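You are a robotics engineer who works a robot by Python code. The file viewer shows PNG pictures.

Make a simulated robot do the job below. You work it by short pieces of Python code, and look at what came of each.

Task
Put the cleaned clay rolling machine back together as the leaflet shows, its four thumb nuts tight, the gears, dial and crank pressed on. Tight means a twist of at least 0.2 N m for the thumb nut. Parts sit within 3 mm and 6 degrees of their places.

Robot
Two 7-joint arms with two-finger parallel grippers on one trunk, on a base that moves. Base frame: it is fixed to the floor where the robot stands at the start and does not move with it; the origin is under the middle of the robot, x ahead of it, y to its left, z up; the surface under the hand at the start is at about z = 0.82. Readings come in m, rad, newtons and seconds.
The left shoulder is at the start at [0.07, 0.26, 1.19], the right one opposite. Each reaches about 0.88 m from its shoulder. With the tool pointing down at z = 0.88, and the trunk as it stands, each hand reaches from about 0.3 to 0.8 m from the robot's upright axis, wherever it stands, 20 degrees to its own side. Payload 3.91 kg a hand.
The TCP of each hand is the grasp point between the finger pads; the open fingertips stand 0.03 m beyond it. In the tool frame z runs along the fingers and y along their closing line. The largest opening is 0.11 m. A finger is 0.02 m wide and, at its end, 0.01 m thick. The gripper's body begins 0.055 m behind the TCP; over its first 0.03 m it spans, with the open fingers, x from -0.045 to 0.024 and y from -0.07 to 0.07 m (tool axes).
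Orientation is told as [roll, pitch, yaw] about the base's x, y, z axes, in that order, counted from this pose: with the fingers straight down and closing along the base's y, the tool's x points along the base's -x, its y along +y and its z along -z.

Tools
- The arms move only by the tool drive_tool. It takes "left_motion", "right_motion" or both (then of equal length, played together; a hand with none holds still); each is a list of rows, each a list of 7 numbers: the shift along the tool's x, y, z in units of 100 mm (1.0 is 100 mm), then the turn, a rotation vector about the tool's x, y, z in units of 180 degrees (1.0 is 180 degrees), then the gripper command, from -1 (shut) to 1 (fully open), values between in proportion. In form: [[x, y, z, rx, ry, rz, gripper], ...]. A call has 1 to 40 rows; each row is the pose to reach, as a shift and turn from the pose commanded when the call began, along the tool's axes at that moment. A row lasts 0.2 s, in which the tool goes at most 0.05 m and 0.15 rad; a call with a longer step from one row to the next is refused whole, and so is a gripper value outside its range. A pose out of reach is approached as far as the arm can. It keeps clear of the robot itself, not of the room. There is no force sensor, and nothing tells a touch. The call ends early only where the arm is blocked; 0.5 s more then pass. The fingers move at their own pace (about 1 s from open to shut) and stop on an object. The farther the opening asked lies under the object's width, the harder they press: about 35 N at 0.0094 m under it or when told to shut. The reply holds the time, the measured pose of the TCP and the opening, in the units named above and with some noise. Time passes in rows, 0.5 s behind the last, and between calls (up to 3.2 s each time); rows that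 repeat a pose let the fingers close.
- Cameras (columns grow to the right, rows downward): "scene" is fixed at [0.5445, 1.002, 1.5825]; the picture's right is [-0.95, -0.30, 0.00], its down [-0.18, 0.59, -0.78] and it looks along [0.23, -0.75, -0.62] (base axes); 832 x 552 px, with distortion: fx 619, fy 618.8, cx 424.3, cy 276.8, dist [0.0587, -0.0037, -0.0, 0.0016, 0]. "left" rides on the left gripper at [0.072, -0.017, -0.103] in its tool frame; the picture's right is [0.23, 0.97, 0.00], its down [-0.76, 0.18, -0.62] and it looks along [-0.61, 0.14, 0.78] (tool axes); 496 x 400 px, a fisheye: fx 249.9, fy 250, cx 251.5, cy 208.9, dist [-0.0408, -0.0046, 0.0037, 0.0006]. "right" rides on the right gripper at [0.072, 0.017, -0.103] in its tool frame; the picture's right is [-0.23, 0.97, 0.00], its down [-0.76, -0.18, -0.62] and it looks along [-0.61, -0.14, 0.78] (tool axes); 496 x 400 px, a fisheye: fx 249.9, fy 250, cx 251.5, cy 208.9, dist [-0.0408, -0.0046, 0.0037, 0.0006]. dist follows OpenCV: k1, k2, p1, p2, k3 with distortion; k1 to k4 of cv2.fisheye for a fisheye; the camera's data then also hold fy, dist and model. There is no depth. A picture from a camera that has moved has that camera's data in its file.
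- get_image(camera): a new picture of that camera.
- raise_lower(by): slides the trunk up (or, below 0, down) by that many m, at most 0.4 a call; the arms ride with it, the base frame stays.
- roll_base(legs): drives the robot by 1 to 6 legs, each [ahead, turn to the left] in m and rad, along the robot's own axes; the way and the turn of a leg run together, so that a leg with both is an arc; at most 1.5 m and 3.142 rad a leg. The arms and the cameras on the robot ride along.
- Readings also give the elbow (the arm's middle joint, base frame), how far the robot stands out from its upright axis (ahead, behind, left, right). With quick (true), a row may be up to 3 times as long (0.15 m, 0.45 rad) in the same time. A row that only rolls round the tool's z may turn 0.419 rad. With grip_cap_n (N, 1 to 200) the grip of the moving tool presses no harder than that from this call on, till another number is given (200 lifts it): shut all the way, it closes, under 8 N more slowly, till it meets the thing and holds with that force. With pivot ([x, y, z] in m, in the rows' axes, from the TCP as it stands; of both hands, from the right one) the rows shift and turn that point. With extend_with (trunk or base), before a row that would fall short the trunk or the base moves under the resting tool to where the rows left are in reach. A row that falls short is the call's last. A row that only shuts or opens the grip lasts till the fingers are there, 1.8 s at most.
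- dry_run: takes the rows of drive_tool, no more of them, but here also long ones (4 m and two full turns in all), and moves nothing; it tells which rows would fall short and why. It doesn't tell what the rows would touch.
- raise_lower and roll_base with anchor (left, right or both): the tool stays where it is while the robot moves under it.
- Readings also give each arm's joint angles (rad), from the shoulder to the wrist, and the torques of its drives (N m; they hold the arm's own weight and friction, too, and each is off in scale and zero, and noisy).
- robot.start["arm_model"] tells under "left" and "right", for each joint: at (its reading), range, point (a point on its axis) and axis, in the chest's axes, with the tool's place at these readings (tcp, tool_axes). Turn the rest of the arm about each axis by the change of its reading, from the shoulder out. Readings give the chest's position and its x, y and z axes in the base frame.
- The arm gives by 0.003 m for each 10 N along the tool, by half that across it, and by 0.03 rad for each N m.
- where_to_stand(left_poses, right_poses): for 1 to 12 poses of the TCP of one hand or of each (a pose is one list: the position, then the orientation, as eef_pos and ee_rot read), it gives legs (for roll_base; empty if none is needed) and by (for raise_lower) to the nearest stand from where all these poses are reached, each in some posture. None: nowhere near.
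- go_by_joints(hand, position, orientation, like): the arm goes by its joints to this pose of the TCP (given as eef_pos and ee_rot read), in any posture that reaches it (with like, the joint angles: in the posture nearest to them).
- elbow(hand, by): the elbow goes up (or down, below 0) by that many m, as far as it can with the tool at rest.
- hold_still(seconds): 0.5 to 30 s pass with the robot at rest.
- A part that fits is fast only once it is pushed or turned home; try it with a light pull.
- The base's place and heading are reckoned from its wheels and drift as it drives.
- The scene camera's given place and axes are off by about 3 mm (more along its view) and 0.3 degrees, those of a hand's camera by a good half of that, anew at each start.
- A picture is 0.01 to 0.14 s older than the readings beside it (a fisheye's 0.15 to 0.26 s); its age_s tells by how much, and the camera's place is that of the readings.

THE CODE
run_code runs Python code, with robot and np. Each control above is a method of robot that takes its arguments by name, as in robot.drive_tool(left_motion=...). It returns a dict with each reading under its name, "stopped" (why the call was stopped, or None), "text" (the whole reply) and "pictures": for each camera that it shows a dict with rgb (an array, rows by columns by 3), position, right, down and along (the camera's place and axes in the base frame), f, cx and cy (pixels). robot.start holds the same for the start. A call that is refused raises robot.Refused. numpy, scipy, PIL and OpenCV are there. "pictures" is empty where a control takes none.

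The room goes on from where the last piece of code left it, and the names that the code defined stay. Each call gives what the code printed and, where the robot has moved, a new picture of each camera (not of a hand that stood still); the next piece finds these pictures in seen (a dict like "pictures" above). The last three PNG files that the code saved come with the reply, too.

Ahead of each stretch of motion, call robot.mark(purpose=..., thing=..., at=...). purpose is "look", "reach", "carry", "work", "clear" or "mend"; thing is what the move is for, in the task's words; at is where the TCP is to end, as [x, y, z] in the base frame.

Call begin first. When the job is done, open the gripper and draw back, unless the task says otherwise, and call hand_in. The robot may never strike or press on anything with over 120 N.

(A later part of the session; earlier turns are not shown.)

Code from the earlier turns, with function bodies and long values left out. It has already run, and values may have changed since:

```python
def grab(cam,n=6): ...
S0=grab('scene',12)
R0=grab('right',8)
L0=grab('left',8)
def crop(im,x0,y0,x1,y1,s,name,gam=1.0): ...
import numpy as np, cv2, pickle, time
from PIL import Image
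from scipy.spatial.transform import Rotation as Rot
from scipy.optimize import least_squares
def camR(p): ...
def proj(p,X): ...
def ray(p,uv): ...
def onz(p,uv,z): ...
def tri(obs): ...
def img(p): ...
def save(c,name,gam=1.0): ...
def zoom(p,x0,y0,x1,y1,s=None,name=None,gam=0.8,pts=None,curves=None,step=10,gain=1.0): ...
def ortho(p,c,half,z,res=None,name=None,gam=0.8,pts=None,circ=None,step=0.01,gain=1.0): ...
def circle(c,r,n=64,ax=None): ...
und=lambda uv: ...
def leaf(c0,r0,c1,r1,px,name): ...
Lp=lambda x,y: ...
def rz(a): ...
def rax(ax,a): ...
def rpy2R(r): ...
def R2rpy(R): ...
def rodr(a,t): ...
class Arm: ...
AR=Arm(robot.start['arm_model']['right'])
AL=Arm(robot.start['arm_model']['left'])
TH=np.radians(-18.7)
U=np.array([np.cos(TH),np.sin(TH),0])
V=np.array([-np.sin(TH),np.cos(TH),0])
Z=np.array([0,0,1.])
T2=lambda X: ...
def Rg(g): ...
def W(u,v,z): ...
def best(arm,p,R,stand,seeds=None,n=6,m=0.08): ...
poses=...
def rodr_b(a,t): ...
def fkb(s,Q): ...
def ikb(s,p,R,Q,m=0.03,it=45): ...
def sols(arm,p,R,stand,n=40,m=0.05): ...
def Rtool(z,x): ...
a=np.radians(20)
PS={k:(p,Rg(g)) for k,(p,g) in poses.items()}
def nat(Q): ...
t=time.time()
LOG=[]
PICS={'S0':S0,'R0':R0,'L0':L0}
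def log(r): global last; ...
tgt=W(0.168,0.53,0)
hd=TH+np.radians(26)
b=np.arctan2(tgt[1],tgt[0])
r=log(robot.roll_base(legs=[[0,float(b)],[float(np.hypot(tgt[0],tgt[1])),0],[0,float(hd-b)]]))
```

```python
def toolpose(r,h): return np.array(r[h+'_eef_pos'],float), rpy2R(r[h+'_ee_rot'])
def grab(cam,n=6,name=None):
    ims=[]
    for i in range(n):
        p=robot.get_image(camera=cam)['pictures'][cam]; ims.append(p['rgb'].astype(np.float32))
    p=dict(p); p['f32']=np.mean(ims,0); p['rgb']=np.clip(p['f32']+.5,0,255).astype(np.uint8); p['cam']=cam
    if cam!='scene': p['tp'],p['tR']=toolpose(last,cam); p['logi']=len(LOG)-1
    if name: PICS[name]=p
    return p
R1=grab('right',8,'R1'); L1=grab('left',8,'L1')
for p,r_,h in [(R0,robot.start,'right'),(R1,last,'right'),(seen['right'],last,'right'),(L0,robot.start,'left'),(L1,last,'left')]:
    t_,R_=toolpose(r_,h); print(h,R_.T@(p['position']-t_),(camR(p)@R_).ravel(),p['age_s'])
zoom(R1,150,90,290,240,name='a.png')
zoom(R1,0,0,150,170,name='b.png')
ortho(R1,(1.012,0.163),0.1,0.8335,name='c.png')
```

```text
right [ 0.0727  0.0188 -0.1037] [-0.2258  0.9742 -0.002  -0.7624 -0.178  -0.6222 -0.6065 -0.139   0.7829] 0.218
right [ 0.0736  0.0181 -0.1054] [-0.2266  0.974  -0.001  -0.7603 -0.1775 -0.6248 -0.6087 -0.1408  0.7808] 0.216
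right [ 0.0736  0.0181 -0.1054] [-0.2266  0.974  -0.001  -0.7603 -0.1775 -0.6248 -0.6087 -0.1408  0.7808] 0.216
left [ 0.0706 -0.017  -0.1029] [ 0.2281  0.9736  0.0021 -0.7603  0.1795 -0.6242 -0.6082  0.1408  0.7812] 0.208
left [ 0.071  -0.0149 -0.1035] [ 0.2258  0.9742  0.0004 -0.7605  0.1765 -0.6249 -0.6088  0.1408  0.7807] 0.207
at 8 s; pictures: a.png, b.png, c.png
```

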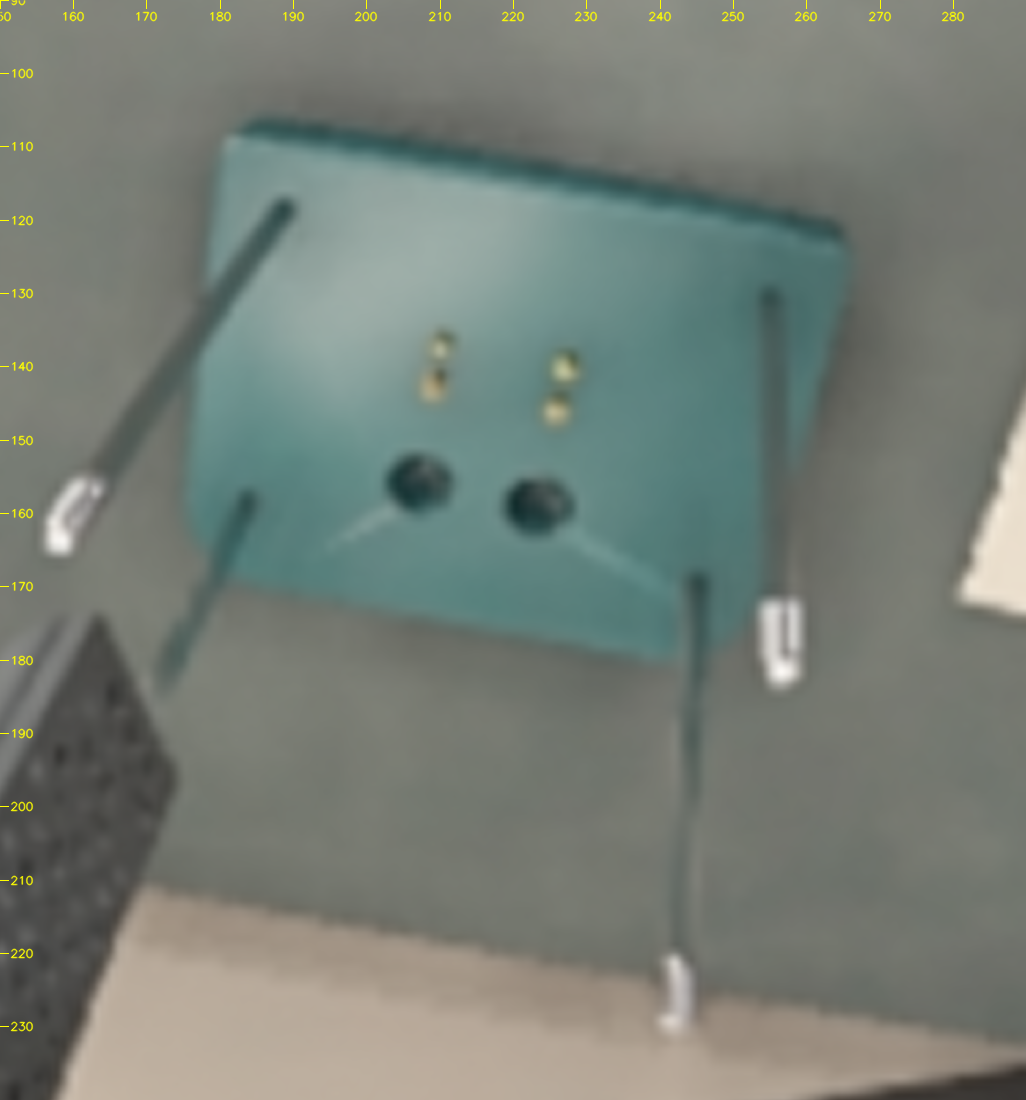

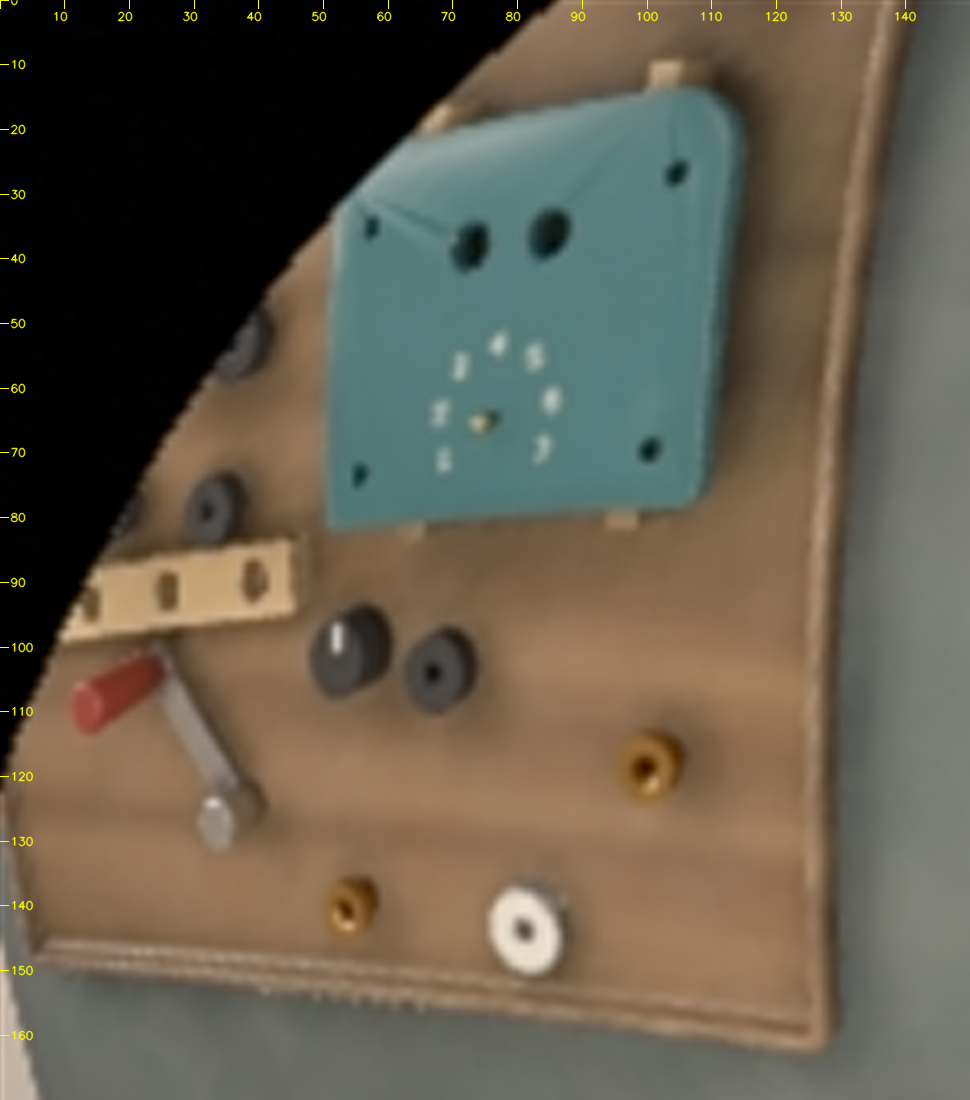

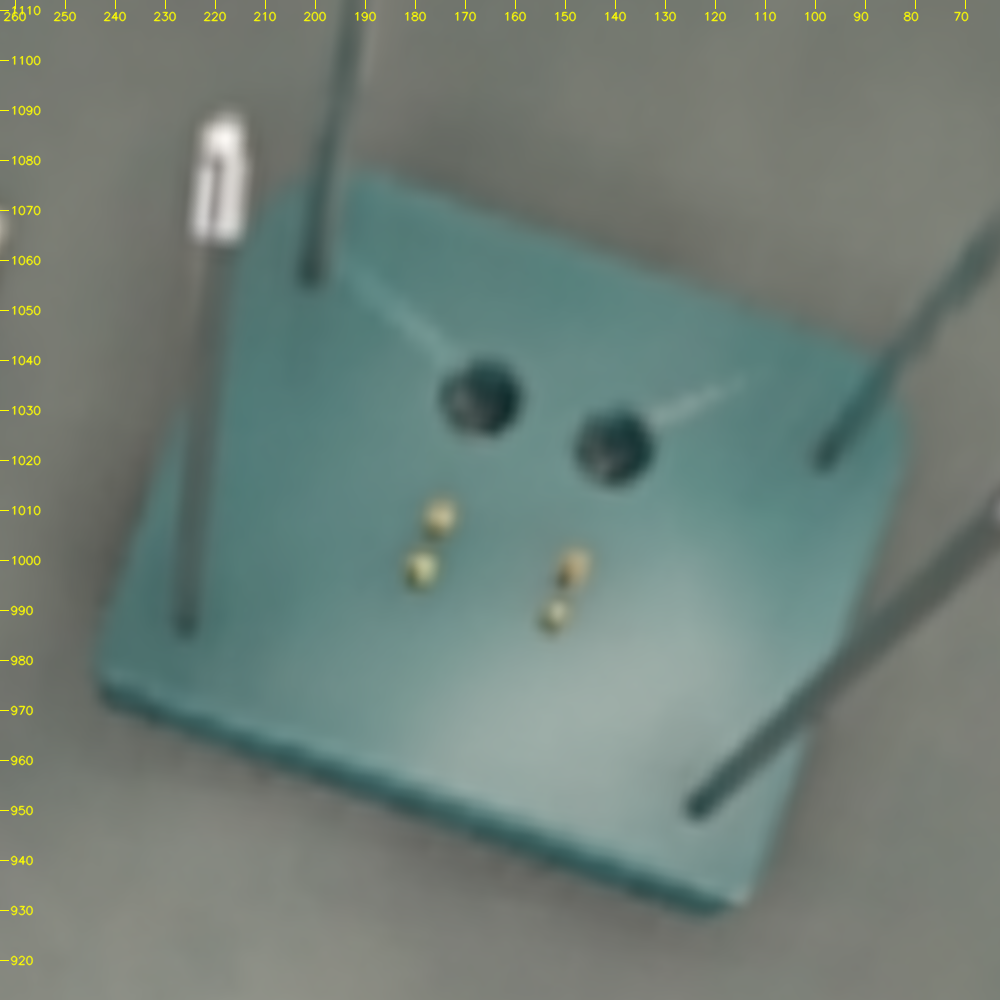

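```python
for a_,b_ in [(R0,L0),(R1,L1)]:
    print(camR(a_)@(b_['position']-a_['position']),Rot.from_matrix(camR(a_)@camR(b_).T).as_rotvec(), a_['position'],b_['position'],a_['along'],b_['along'],a_['right'])
for r_ in (robot.start,last):
    for h,A in (('right',AR),('left',AL)):
        p,R=A.fk(np.array(r_[h+'_joint angles'])); C=np.array(r_['chest axes']).T
        print(h,C@p+r_['chest position'],R2rpy(C@R),r_[h+'_eef_pos'],r_[h+'_ee_rot'])
for n,a_,b_ in [('NR tip',(350,205),(158,164)),('NR foot',(355.3,271),(188.8,118.5)),('NL tip',(307.3,231.3),(256.5,182)),('NL foot',(316.3,300),(255,130.5)),('FL tip',(277,217.5),(241.8,229.5)),('FR foot',(328,257.7),(183.8,158)),('hR',(318.7,269.2),(207.3,156)),('hL',(308.3,276.3),(223.5,159)),
  ('bushC',(402,229),(99.8,118.7)),('bushD',(419,195.7),(53.7,140.7)),('gearW',(396.6,211.5),(81.2,144)),('nut4',(434.6,217),(67,104)),('tp c4',(435.2,240.5),(100.5,69.5)),('tp c1',(465.8,253),(104.6,26.7)),('tp h1',(478.6,235.4),(72.8,38.2))]:
    X,e=tri([(S0,a_),(R1,b_)]); print(n,X,T2(X),np.round(e,1))
```

```text
[ 0.3879  0.0086 -0.0702] [-0.0016  0.2815 -0.3613] [ 0.4904 -0.2708  1.2112] [0.5423 0.1152 1.2727] [ 0.6071 -0.1388 -0.7824] [ 0.6083  0.1402 -0.7813] [0.2268 0.9739 0.0032]
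[ 0.389   0.0079 -0.0705] [ 0.      0.2861 -0.3581] [0.8453 0.2369 1.2127] [0.8526 0.6277 1.2726] [ 0.6192 -0.0722 -0.7818] [ 0.5871  0.2096 -0.7819] [ 0.1153  0.9933 -0.0004]
right [ 0.5621 -0.2901  1.1081] [ 0.0006 -0.0006 -0.0005] [0.5632, -0.2896, 1.1076] [0.001, -0.001, -0.001]
left [0.6122 0.1313 1.1707] [-0.0014 -0.0006 -0.0015] [0.6129, 0.1321, 1.1698] [0.0, 0.0, -0.001]
right [0.9185 0.2272 1.1085] [-0.0008  0.0002  0.1128] [0.9203, 0.2271, 1.1072] [-0.001, 0.002, 0.113]
left [0.9211 0.652  1.1696] [-0.0001 -0.0008  0.1155] [0.9212, 0.6506, 1.169] [0.0, 0.002, 0.115]
NR tip [0.9561 0.1206 0.9808] [0.867  0.4207 0.9808] [2.2 0.8 0.6 1.4]
NR foot [0.9546 0.124  0.8319] [0.8645 0.4235 0.8319] [2.5 0.4 1.  1.9]
NL tip [0.992  0.2255 0.9835] [0.8673 0.5316 0.9835] [1.6 1.  0.2 1.2]
NL foot [0.9917 0.2264 0.8305] [0.8667 0.5324 0.8305] [2.2 0.8 0.6 2. ]
FL tip [1.0641 0.1989 0.9801] [0.9442 0.5296 0.9801] [1.3 1.4 0.  1.4]
FR foot [1.0264 0.0965 0.828 ] [0.9413 0.4205 0.828 ] [2.1 0.8 0.7 1.9]
hR [1.0273 0.1399 0.8305] [0.9283 0.4619 0.8305] [1.8 0.7 0.5 1.7]
hL [1.0371 0.1667 0.8305] [0.9289 0.4904 0.8305] [1.8 0.8 0.5 1.7]
bushC [ 0.9132 -0.0379  0.8372] [0.8771 0.2569 0.8372] [ 2.1 -0.4  1.5  1.3]
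bushD [ 0.9192 -0.1731  0.8418] [0.9261 0.1307 0.8418] [ 1.5 -0.7  1.6  0.7]
gearW [ 0.9509 -0.1097  0.8304] [0.9359 0.201  0.8304] [ 1.9 -0.4  1.5  1.2]
nut4 [ 0.8604 -0.1024  0.8391] [0.8478 0.1788 0.8391] [ 1.6 -0.9  1.7  0.9]
tp c4 [0.8275 0.003  0.8537] [0.7829 0.2681 0.8537] [ 2.  -0.9  1.6  1.2]
tp c1 [0.7579 0.0265 0.854 ] [0.7094 0.2681 0.854 ] [ 1.7 -1.1  1.5  1.1]
tp h1 [ 0.7482 -0.0393  0.8551] [0.7213 0.2027 0.8551] [ 1.3 -1.1  1.5  0.8]
at 8 s; pictures: none, as the robot has not moved
```

```python
S1=grab('scene',6,'S1')
def boxedges(lo,hi):
    c=np.array([[x,y,z] for x in (lo[0],hi[0]) for y in (lo[1],hi[1]) for z in (lo[2],hi[2])])
    E=[(0,1),(2,3),(4,5),(6,7),(0,2),(1,3),(4,6),(5,7),(0,4),(1,5),(2,6),(3,7)]
    return [np.linspace(c[a],c[b],6) for a,b in E]
def drawmodel(p,t,R,parts,box,name,gam=0.55):
    cs=[];cols=[]
    c=zoom(p,*box,gam=gam); x0,y0,x1,y1=box; s=min(1200/(x1-x0),1100/(y1-y0))
    pal=[(255,0,0),(0,255,0),(0,160,255),(255,0,255),(255,255,0),(0,255,255)]
    for i,pt in enumerate(parts):
        for e in pt:
            q=((proj(p,t+e@R.T)-[x0,y0])*s*16).round().astype(np.int32); cv2.polylines(c,[q],False,pal[i%6],1,cv2.LINE_AA,4)
    Image.fromarray(c).save(name)
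parts=[boxedges((-.024,-.058,-.113),(.024,.058,-.08)),boxedges((-.045,-.02,-.113),(-.024,.02,-.08)),[circle((0,0,z),.035) for z in (-.113,-.14)],boxedges((-.01,.055,-.05),(.01,.065,.03))]
drawmodel(S0,*toolpose(robot.start,'left'),parts,(500,0,690,190),'a.png')
drawmodel(S1,*toolpose(last,'left'),parts,(20,160,260,410),'b.png')
```

```text
at 8 s; pictures: a.png, b.png
```

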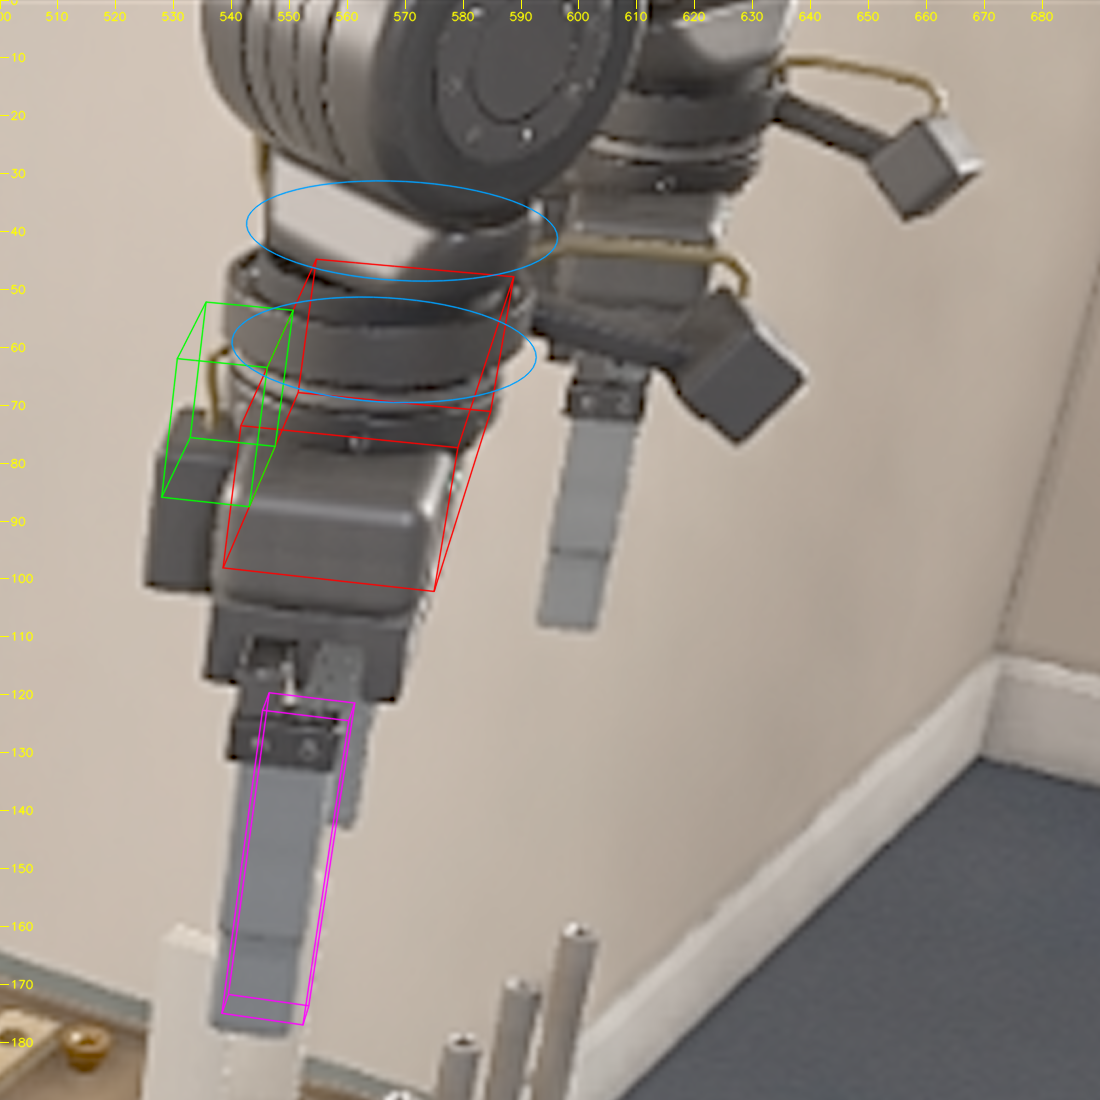

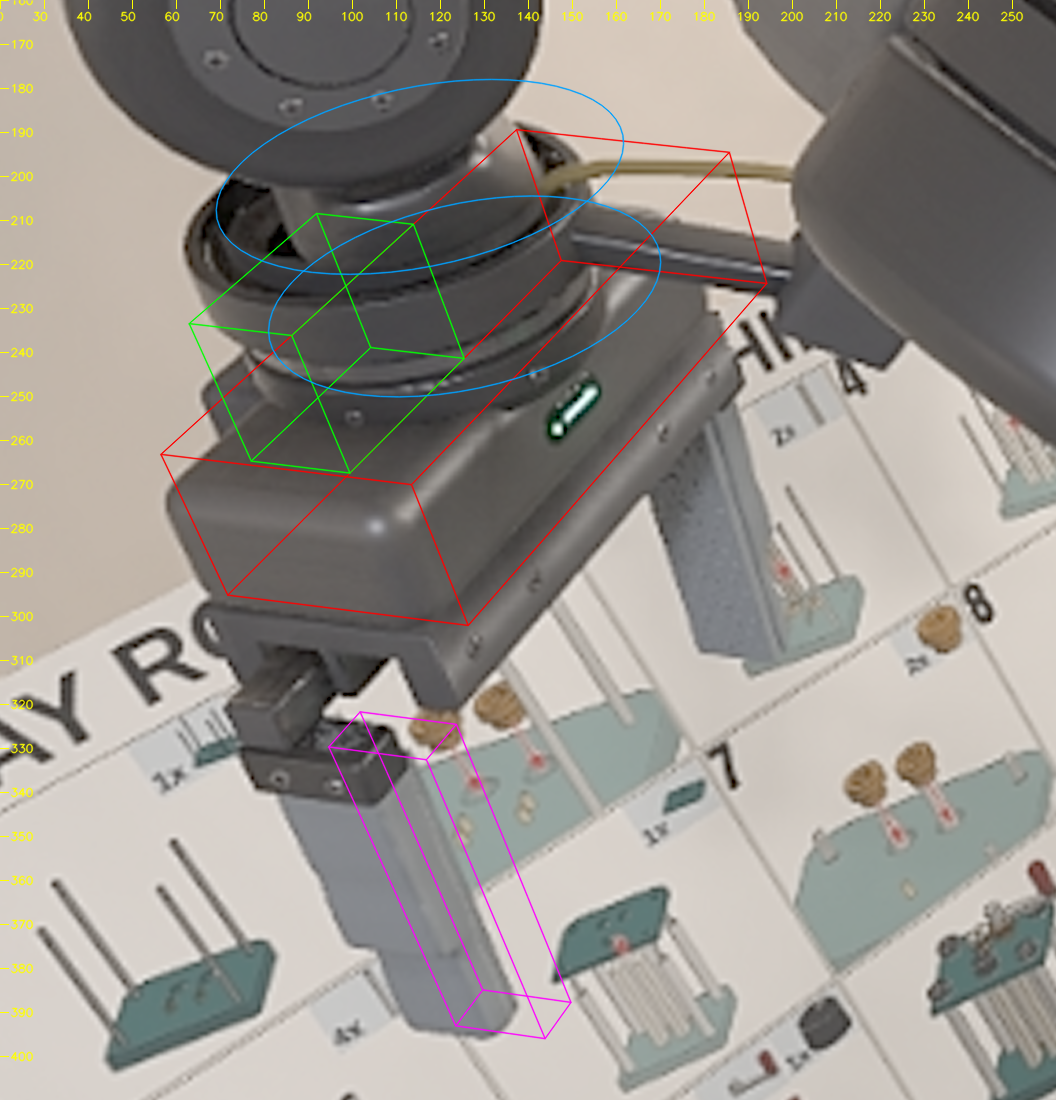

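```python
lib3=r'''
def sd_box(P,lo,hi):
    lo=np.array(lo);hi=np.array(hi); d=np.maximum(lo-P,P-hi); return np.linalg.norm(np.maximum(d,0),axis=-1)+np.minimum(d.max(-1),0)
def sd_cyl(P,r,z0,z1):
    d=np.stack([np.hypot(P[...,0],P[...,1])-r,np.maximum(z0-P[...,2],P[...,2]-z1)],-1); return np.linalg.norm(np.maximum(d,0),axis=-1)+np.minimum(d.max(-1),0)
def sd_caps(P,a,b,r):
    a=np.array(a);b=np.array(b); t=np.clip((P-a)@(b-a)/((b-a)@(b-a)),0,1); return np.linalg.norm(P-a-t[...,None]*(b-a),axis=-1)-r
def hand_sd(Pw,t,R,w,side=1):
    P=(Pw-t)@R; Pa=P.copy(); Pa[...,1]=np.abs(Pa[...,1]); h=w/2
    return {'body':sd_box(P,(-.024,-.058,-.1),(.024,.058,-.055)),
     'slide':sd_box(Pa,(-.012,h,-.068),(.012,h+.017,-.045)),
     'bump':sd_box(P,(-.045,-.02,-.1),(-.024,.02,-.058)),
     'collar':sd_cyl(P,.038,-.135,-.1),
     'wrist':np.linalg.norm(P-[0,0,-.19],axis=-1)-.055,
     'stalk':sd_caps(P,(.034,.008*side,-.122),(.075,.018*side,-.112),.007),
     'cam':np.linalg.norm(P-[.079,.0187*side,-.112],axis=-1)-.018,
     'finger':np.minimum(sd_box(Pa,(-.01,h,0),(.01,h+.0105,.03)),sd_box(Pa,(-.01,h,-.05),(.01,h+.015,.006)))}
def clear(Pw,t,R,w,side=1): return {k:round(float(v.min())*1000,1) for k,v in hand_sd(Pw,t,R,w,side).items()}
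def slerp(R0,R1,s): return R0@Rot.from_rotvec(Rot.from_matrix(R0.T@R1).as_rotvec()*s).as_matrix()
def gcmd(w): return float(np.clip(w/0.055-1,-1,1))
def plan(C,wps,v=0.04,om=0.12,blend=0.04,vend=None,acc=0.015,roll=0.28):
    """C=(p,R,w); wps list of (p,R,w); returns poses per row along a corner-rounded path with eased speed"""
    pts=[C]+list(wps); n=len(pts)
    def lerp(a,b,s): return (a[0]+(b[0]-a[0])*s,slerp(a[1],b[1],s),a[2]+(b[2]-a[2])*s)
    def dist(a,b):
        rv=Rot.from_matrix(a[1].T@b[1]).as_rotvec()
        return max(np.linalg.norm(b[0]-a[0]),np.linalg.norm(rv)*v/om,1e-9)
    L=[dist(pts[i],pts[i+1]) for i in range(n-1)]
    bl=[0]+[min(blend if np.isscalar(blend) else blend[i-1],L[i-1]*.5,L[i]*.5) for i in range(1,n-1)]+[0]
    D=[]
    for i in range(n-1):
        s0=bl[i]/L[i]; s1=1-bl[i+1]/L[i]
        for s in np.linspace(s0,s1,max(2,int(L[i]*(s1-s0)/0.003)+2)): D.append(lerp(pts[i],pts[i+1],s))
        if i<n-2 and bl[i+1]>0:
            a=lerp(pts[i],pts[i+1],s1); b=lerp(pts[i+1],pts[i+2],bl[i+1]/L[i+1])
            for s in np.linspace(0,1,20)[1:-1]: D.append(lerp(lerp(a,pts[i+1],s),lerp(pts[i+1],b,s),s))
    S=np.r_[0,np.cumsum([dist(D[i],D[i+1]) for i in range(len(D)-1)])]; T=S[-1]
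    ss=np.linspace(0,T,600); ve=acc*0.3 if vend is None else vend
    vv=np.minimum(v,np.minimum(np.sqrt((acc*.3)**2+2*acc*ss),np.sqrt(ve**2+2*acc*.7*(T-ss))))
    tt=np.r_[0,np.cumsum(np.diff(ss)/((vv[1:]+vv[:-1])/2))]; N=max(1,int(np.ceil(tt[-1])))
    out=[]
    for s in np.interp(np.arange(1,N+1)/N*tt[-1],tt,ss):
        i=min(np.searchsorted(S,s,side='right')-1,len(D)-2); out.append(lerp(D[i],D[i+1],min(1,(s-S[i])/(S[i+1]-S[i]))))
    out[-1]=pts[-1]
    return out
def torows(C,poses):
    return [[float(x) for x in np.r_[C[1].T@(p-C[0])*10,Rot.from_matrix(C[1].T@R).as_rotvec()/np.pi,gcmd(w)]] for p,R,w in poses]
'''
open('lib3.py','w').write(lib3); exec(lib3)
rods=np.array([W(u,v,z) for u in (-.037,.037) for v in (-.054,.054) for z in np.arange(0,0.1521,0.002)])
def Rgt(g,tau): # tau>0: top of the tool leans to the camera side
    return Rg(g)@rax([0,1,0],-np.radians(tau))
print(Rgt(90,9)[:,2]@V, Rg(90)[:,0]@V)
for vh in (-.014,.014):
    res=[]
    for g in range(70,111,5):
        for tau in range(-10,14):
            R=Rgt(g,tau); t=W(.0237,vh,0.002)-R[:,2]*.03
            m=min(min(clear(rods,t+Z*dz,R,.03).values())-3 for dz in (0,.01,.02,.04,.06))
            res.append((round(m,1),g,tau))
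    print(vh,sorted(res)[::-1][:8],[r for r in res if r[1]==90])
```

```text
0.15643446504023087 -1.0
-0.014 [(10.1, 80, -5), (10.0, 75, -5), (9.9, 90, -4), (9.7, 85, -4), (9.7, 85, -5), (9.6, 95, -4), (9.4, 80, -4), (9.0, 75, -4)] [(-1.9, 90, -10), (0.3, 90, -9), (2.4, 90, -8), (4.5, 90, -7), (6.7, 90, -6), (8.8, 90, -5), (9.9, 90, -4), (7.7, 90, -3), (5.5, 90, -2), (3.3, 90, -1), (1.2, 90, 0), (-1.3, 90, 1), (-3.8, 90, 2), (-6.3, 90, 3), (-8.7, 90, 4), (-11.1, 90, 5), (-13.5, 90, 6), (-15.6, 90, 7), (-17.6, 90, 8), (-19.4, 90, 9), (-19.8, 90, 10), (-20.0, 90, 11), (-20.2, 90, 12), (-20.4, 90, 13)]
0.014 [(7.7, 75, 9), (6.8, 75, 8), (6.5, 80, 9), (6.4, 80, 8), (5.7, 85, 8), (5.6, 75, 10), (5.4, 85, 9), (5.2, 75, 7)] [(-19.8, 90, -10), (-19.4, 90, -9), (-17.6, 90, -8), (-15.6, 90, -7), (-13.5, 90, -6), (-11.1, 90, -5), (-9.7, 90, -4), (-9.7, 90, -3), (-9.7, 90, -2), (-9.7, 90, -1), (-8.0, 90, 0), (-6.4, 90, 1), (-4.8, 90, 2), (-3.2, 90, 3), (-1.7, 90, 4), (-0.1, 90, 5), (1.5, 90, 6), (3.1, 90, 7), (4.7, 90, 8), (4.7, 90, 9), (2.0, 90, 10), (-0.6, 90, 11), (-3.3, 90, 12), (-5.9, 90, 13)]
at 8 s; pictures: none, as the robot has not moved
```

```python
CMD={'right':(np.array([0.9192,0.2275,1.1085]),rpy2R([0,0,0.1135]),0.11),'left':(np.array([0.9215,0.6515,1.1694]),rpy2R([0,0,0.1135]),0.11)}
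HIST=[]
def go(h,wps=None,poses=None,dry=False,check=True,quiet=False,hold=0,kw=None,**k):
    C=CMD[h]
    if poses is None: poses=plan(C,wps,**k)
    poses=list(poses)+[poses[-1]]*hold
    assert len(poses)<=40,len(poses)
    rows=torows(C,poses); kw=kw or {}
    if dry or check:
        d=robot.dry_run(**{h+'_motion':rows})
        if dry: print(len(rows),'rows:',d['text']); return d
        if not dry_ok(d): print('NOT MOVED',len(rows),'rows:',d['text']); raise RuntimeError('dry run')
    r=log(robot.drive_tool(**{h+'_motion':rows},**kw))
    CMD[h]=poses[-1]
    p,R=toolpose(r,h); ep=p-poses[-1][0]; er=Rot.from_matrix(R@poses[-1][1].T).as_rotvec()
    HIST.append((h,len(LOG)-1,poses[-1],p,R))
    if not quiet or r['stopped']: print('t',r['time'],'rows',len(rows),'stopped',r['stopped'],'TCP uvz',T2(p),'err mm uvz',np.round(T2(ep)*1000,1),'rot mrad',np.round(T2(er)*1000,1),'w',r[h+'_gripper_width'],'q',r[h+'_joint angles'],'tq',r[h+'_joint torques'],'chest',r['chest position'][2])
    extra=[l for l in r['text'].split('\n') if ':' not in l or l.split(':')[0] not in r]
    if extra: print(extra)
    if r['stopped']: raise RuntimeError('stopped: '+str(r['stopped']))
    return r
bC=onz(R1,(99.8,118.7),0.833); print(bC,T2(bC))
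RB1=Rgt(78,-4.5)
tip=bC+Z*0.045
wps=[(W(.86,.30,1.06),slerp(CMD['right'][1],RB1,.8),0.05),(tip-RB1[:,2]*.03,RB1,0.04)]
d=go('right',wps,dry=True,blend=0.1); print(d)
```

```text
[ 0.9106 -0.0433  0.833 ] [0.8764 0.2509 0.833 ]
13 rows: every row is in reach
{'stopped': None, 'text': 'every row is in reach', 'every row is in reach': '', 'pictures': {}}
at 8 s; pictures: scene
```

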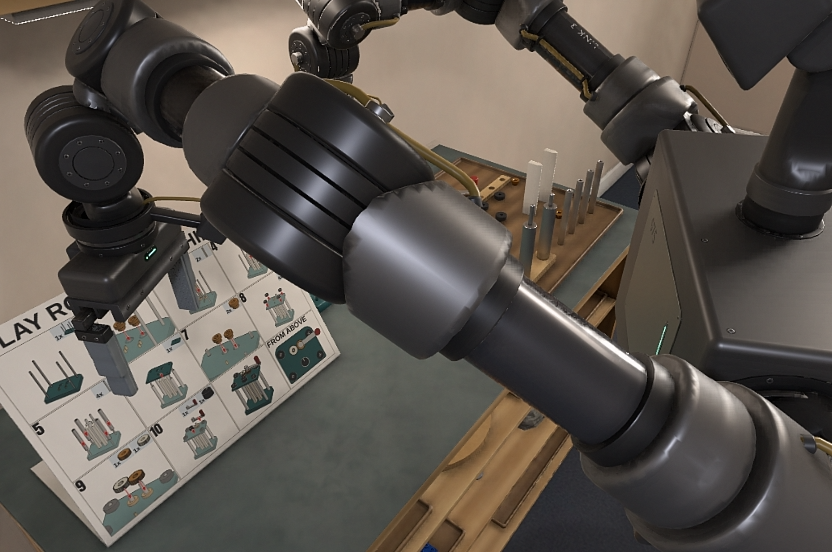

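```python
def dry_ok(d): return d['text'].strip().startswith('every row is in reach')
robot.mark(purpose='reach',thing='first bush',at=[float(x) for x in bC+Z*0.025])
r=go('right',wps,blend=0.1)
print(r['right_elbow'],T2(np.array(r['right_elbow'])), r['pictures'].keys())
R2=grab('right',6,'R2')
zoom(R2,0,0,496,260,name='a.png',step=20)
```

```text
t 11.3 rows 13 stopped None TCP uvz [0.8775 0.2531 0.9069] err mm uvz [ 0.6 -0.1 -1. ] rot mrad [-3.6 -0.3  3.1] w 0.0397 q [1.904, 0.918, -2.314, 1.319, -1.227, 0.265, 1.018] tq [20.01, -5.64, 5.9, -1.43, -0.43, 0.05, 0.0] chest 1.1892
[0.6999, -0.0587, 1.2507] [0.6818 0.1688 1.2507] dict_keys([])
at 11 s; pictures: scene, right, a.png
```

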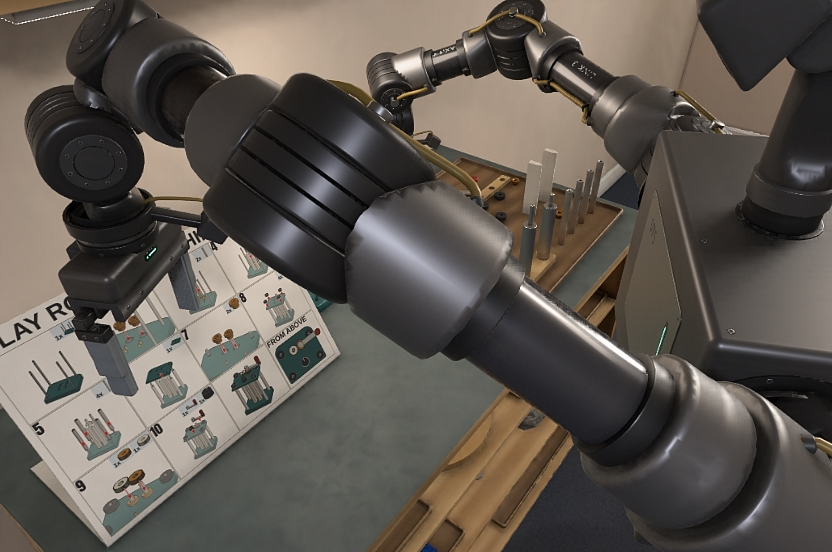

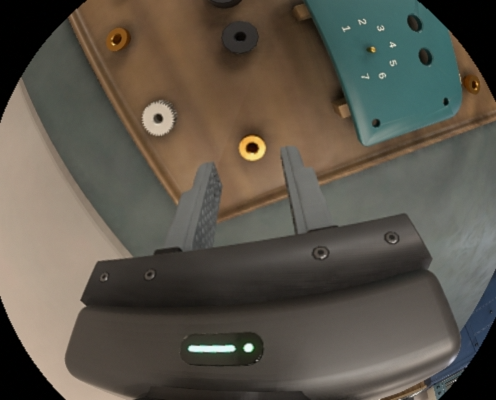

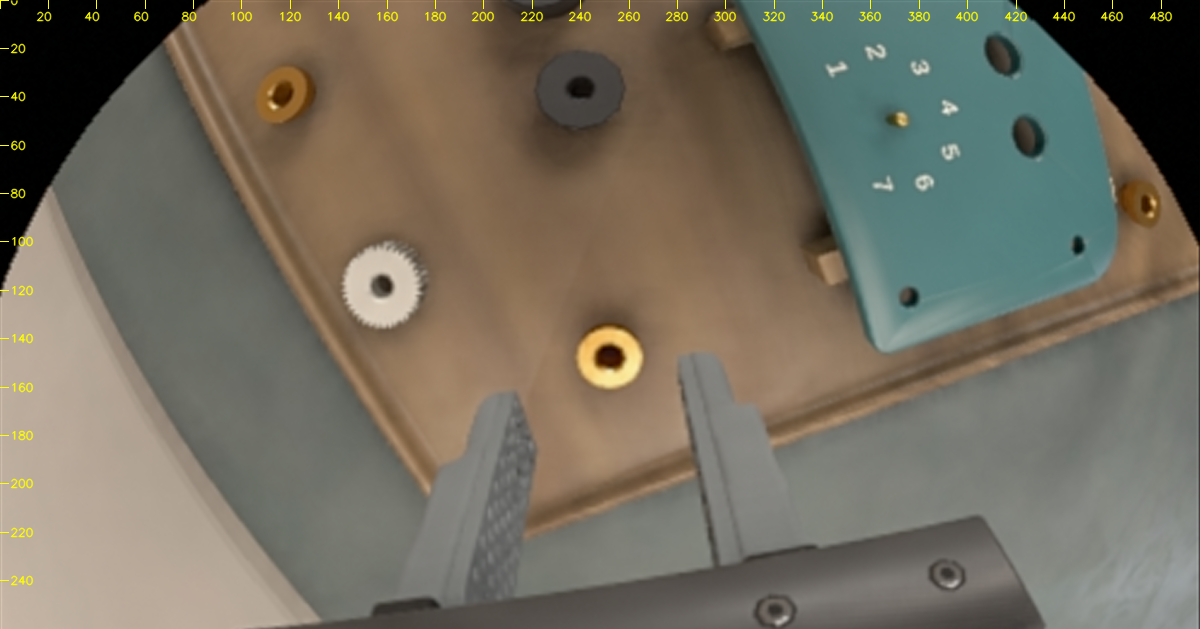

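```python
lib4=r'''
from scipy.ndimage import map_coordinates, spline_filter, gaussian_filter1d
def spl(p):
    if 'spl' not in p: p['spl']=[spline_filter(img(p)[...,i].astype(float),3) for i in range(3)]
    return p['spl']
def samp(p,uv): return np.stack([map_coordinates(s,[uv[...,1],uv[...,0]],order=3,prefilter=False,mode='nearest') for s in spl(p)],-1)
def edges(p,uv,nrm,rad=2.0,sign=0,chan=None,prior=None):
    """strongest edge along nrm; returns offset(px), strength"""
    o=np.arange(-rad-1,rad+1.001,0.1); I=samp(p,uv[:,None]+o[None,:,None]*nrm[:,None])
    G=gaussian_filter1d(I,4,axis=1,order=1,mode='nearest')*10
    if chan is not None: g=G@np.asarray(chan,float); g=np.abs(g) if sign==0 else g*sign
    elif sign==0: g=np.linalg.norm(G,axis=-1)/1.732
    else: g=G.mean(-1)*sign
    w=g*np.exp(-.5*(o/(prior or rad*1.2))**2); w[:,np.abs(o)>rad]=-1
    loc=np.zeros_like(g,bool); loc[:,1:-1]=(g[:,1:-1]>=g[:,:-2])&(g[:,1:-1]>=g[:,2:]); w[~loc]=-1
    i=np.clip(w.argmax(1),1,len(o)-2); k=np.arange(len(uv)); a,b,c=g[k,i-1],g[k,i],g[k,i+1]
    off=o[i]+0.1*np.clip(0.5*(a-c)/(a-2*b+c-1e-9),-1,1)
    return off,np.where(w.max(1)>0,b,0)
def cpts(c,r,ang,ax=None):
    d=np.stack([np.cos(ang),np.sin(ang),0*ang],-1); tg=np.stack([-np.sin(ang),np.cos(ang),0*ang],-1)
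    if ax is not None: d=d@ax.T; tg=tg@ax.T
    return c+r*d,tg,d
def pnorm(p,X,tg,out):
    uv=proj(p,X); t=proj(p,X+tg*1e-4)-uv; t/=np.linalg.norm(t,axis=1)[:,None]; n=np.stack([t[:,1],-t[:,0]],-1)
    s=np.sign(((proj(p,X+out*1e-4)-uv)*n).sum(1)); return uv,n*s[:,None]
def fitcirc(p,c,r,sign=0,arc=None,fixr=False,rad=2.5,chan=None,minS=3,it=4,ax=None,n=48):
    """circle on a level plane; arc=(a0,a1) deg counted from the direction away from the camera"""
    c=np.array(c,float); A=np.eye(3) if ax is None else ax
    for k in range(it):
        dv=A.T@(c-p['position']); a0=np.arctan2(dv[1],dv[0])
        ang=a0+(np.linspace(0,2*np.pi,n,endpoint=False) if arc is None else np.radians(np.concatenate([np.linspace(a,b,max(4,int(n*(b-a)/360))) for a,b in np.reshape(arc,(-1,2))])))
        uv,nr=pnorm(p,*cpts(c,r,ang,A)); off,S=edges(p,uv,nr,rad if k<2 else max(1.2,rad*.5),sign,chan); ok=S>minS; E=uv+off[:,None]*nr
        def f(x): return ((proj(p,cpts(c+A@[x[0],x[1],0]*1e-3,r if fixr else r+x[2]*1e-3,ang,A)[0])-E)*nr).sum(1)[ok]
        s=least_squares(f,np.zeros(3),loss='cauchy',f_scale=0.3); c=c+A@[s.x[0],s.x[1],0]*1e-3; r=r if fixr else r+s.x[2]*1e-3
    return dict(c=c,r=r,uv=proj(p,c),rms=float(np.sqrt(np.median(s.fun**2))),n=int(ok.sum()),E=E[ok],curve=proj(p,circle(c,r,ax=A)))
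def showfits(p,fits,name,pad=8,size=300,gam=0.8,ncol=4):
    T=[]
    for k,f in fits.items():
        pp=f.get('p',p); cu=f['curve'] if isinstance(f['curve'],list) else [f['curve']]; al=np.concatenate(cu)
        m=(al.min(0)+al.max(0))/2; h=(al.max(0)-al.min(0)).max()/2+pad
        t=zoom(pp,m[0]-h,m[1]-h,m[0]+h,m[1]+h,s=(size+.5)/(2*h),curves=cu,gam=gam)[:size,:size].copy(); cv2.putText(t,str(k),(40,size-8),0,.5,(255,255,255),1,cv2.LINE_AA); T.append(t)
    while len(T)%ncol and len(T)>ncol: T.append(np.zeros_like(T[0]))
    Image.fromarray(np.vstack([np.hstack(T[i:i+ncol]) for i in range(0,len(T),ncol)])).save(name)
'''
open('lib4.py','w').write(lib4); exec(lib4)
LM={ # name: (z, r, sign, uv in R1, uv in R2)
'bushC':(.833,.003,1,(99.8,118.7),(252.3,147.5)),
'bushD':(.833,.003,1,(53.7,140.7),(116.5,39.5)),
'gearW':(.828,.004,1,(81.2,144),(158,118)),
'nut4':(.83,.003,1,(67,104),(240.3,36.5)),
'c4':(.848,.0035,1,(100.5,69.5),(375.7,122.5)),
'c1':(.848,.0035,1,(104.6,26.7),(446,101.5)),
'h1':(.848,.0075,1,(72.8,38.2),(414.5,23)),
'h2':(.848,.0075,1,(85,36),(425.3,56.5))}
F={}
for k,(z,r_,sg,a_,b_) in LM.items():
    for nm,p,uv in (('R1',R1,a_),('R2',R2,b_)):
        f=fitcirc(p,onz(p,uv,z),r_,sg,rad=2); f['p']=p; F[k,nm]=f
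    X,e=tri([(R1,F[k,'R1']['uv']),(R2,F[k,'R2']['uv'])]); print(k,T2(X),np.round(e,1),round(F[k,'R1']['r'],4),round(F[k,'R2']['r'],4))
showfits(None,F,'a.png')
zoom(R2,170,120,340,260,name='b.png')
```

```text
bushC [0.8767 0.253  0.8368] [ 0.2  0.9  0.3 -0.3] 0.004 0.0049
bushD [0.9286 0.1196 0.8365] [ 0.1  0.5  0.2 -0.1] 0.0036 0.0044
gearW [0.9328 0.1982 0.8326] [ 0.   0.6  0.2 -0.1] 0.0039 0.0041
nut4 [0.8481 0.1718 0.8358] [ 0.3  0.5  0.1 -0.2] 0.0031 0.0039
c4 [0.7824 0.2635 0.8507] [ 0.5  0.7  0.3 -0.2] 0.0032 0.0035
c1 [0.7082 0.2639 0.8507] [ 0.6  0.7  0.4 -0.3] 0.0032 0.0033
h1 [0.7202 0.196  0.8502] [ 0.6  0.5  0.2 -0.3] 0.007 0.0072
h2 [0.7202 0.2239 0.8501] [ 0.6  0.6  0.3 -0.3] 0.007 0.0072
at 11 s; pictures: a.png, b.png
```

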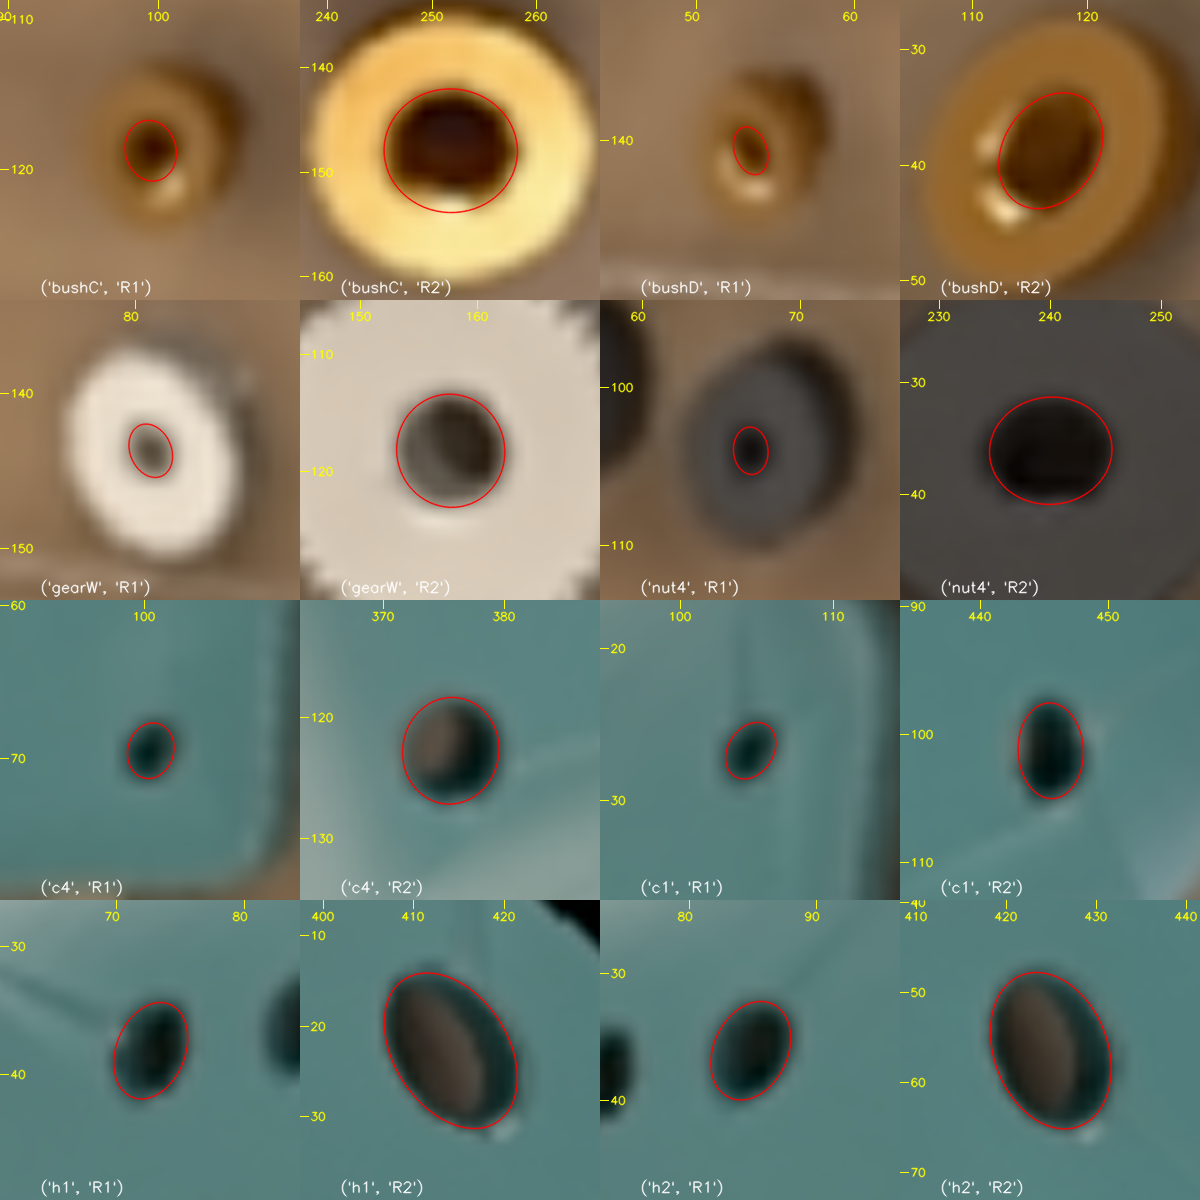

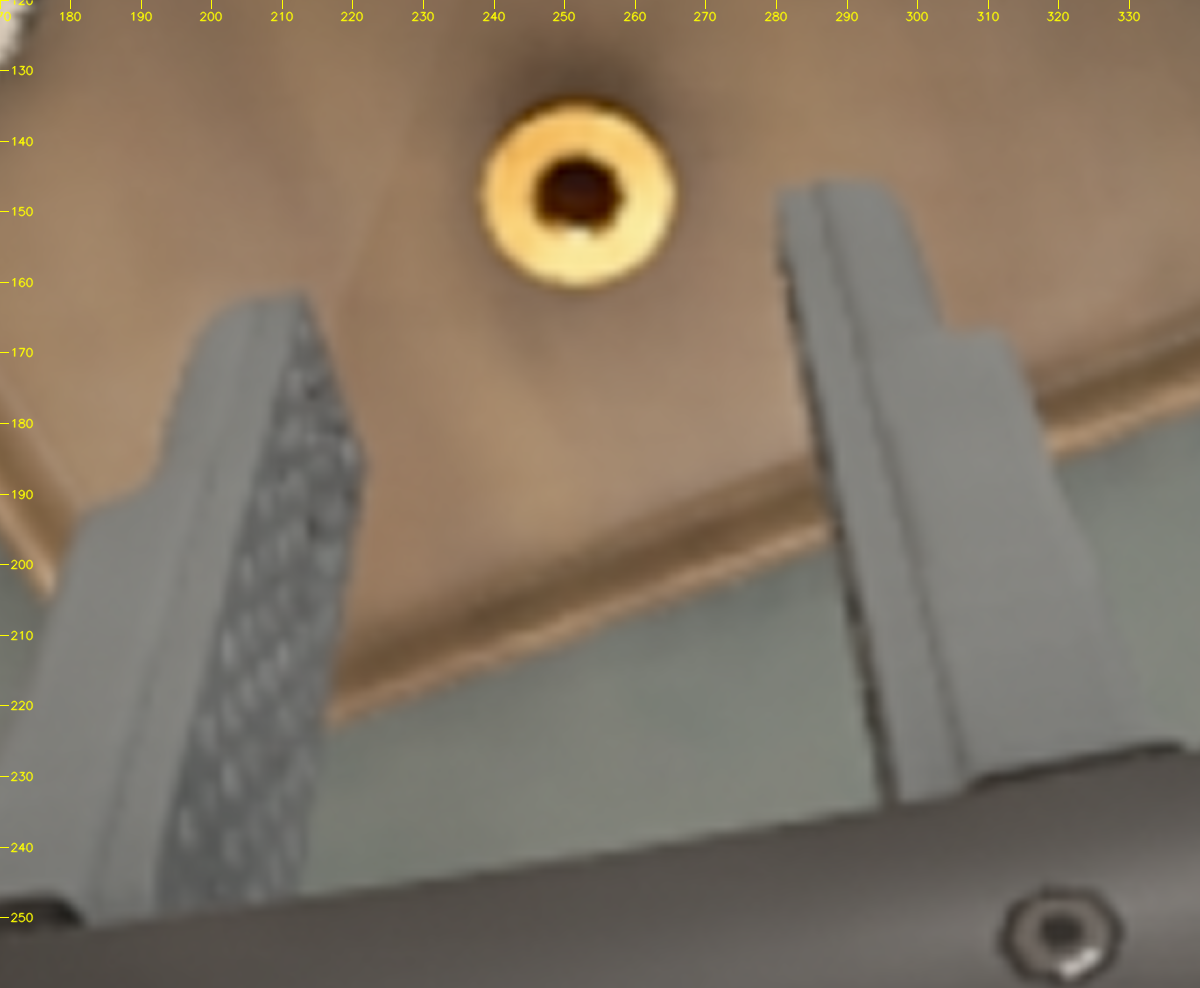

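```python
def mean_mount(lst):
    T=[];Rs=[]
    for p,t_,R_ in lst: T.append(R_.T@(p['position']-t_)); Rs.append(camR(p)@R_)
    return np.mean(T,0),Rot.from_matrix(np.array(Rs)).mean().as_matrix()
print(mean_mount([(R0,*toolpose(robot.start,'right')),(R1,R1['tp'],R1['tR']),(R2,R2['tp'],R2['tR'])]))
tn=np.array([0.072,0.017,-0.103]); Mn=camR(dict(right=[-.2268,.9739,0],down=[-.7607,-.1772,-.6245],along=[-.6082,-.1416,.7811]))
def withpose(p,pos,M):
    spl(p); q=dict(p); q['position']=np.array(pos); q['right'],q['down'],q['along']=M; return q
def padcurves(q,w,hx=.01,zt=.03):
    return [proj(q,np.concatenate([np.linspace([hx,s*w/2,-.04],[hx,s*w/2,zt],20),np.linspace([hx,s*w/2,zt],[-hx,s*w/2,zt],8),np.linspace([-hx,s*w/2,zt],[-hx,s*w/2,-.04],20)])) for s in (-1,1)]
q=withpose(R2,tn,Mn); zoom(q,170,120,340,260,name='a.png',curves=padcurves(q,.0397))
q=withpose(R0,tn,Mn); zoom(q,100,120,420,270,name='b.png',curves=padcurves(q,.11))
```

```text
(array([ 0.0726,  0.0185, -0.1043]), array([[-0.2266,  0.974 , -0.0004],
       [-0.7617, -0.1775, -0.6231],
       [-0.607 , -0.1408,  0.7821]]))
at 11 s; pictures: a.png, b.png
```

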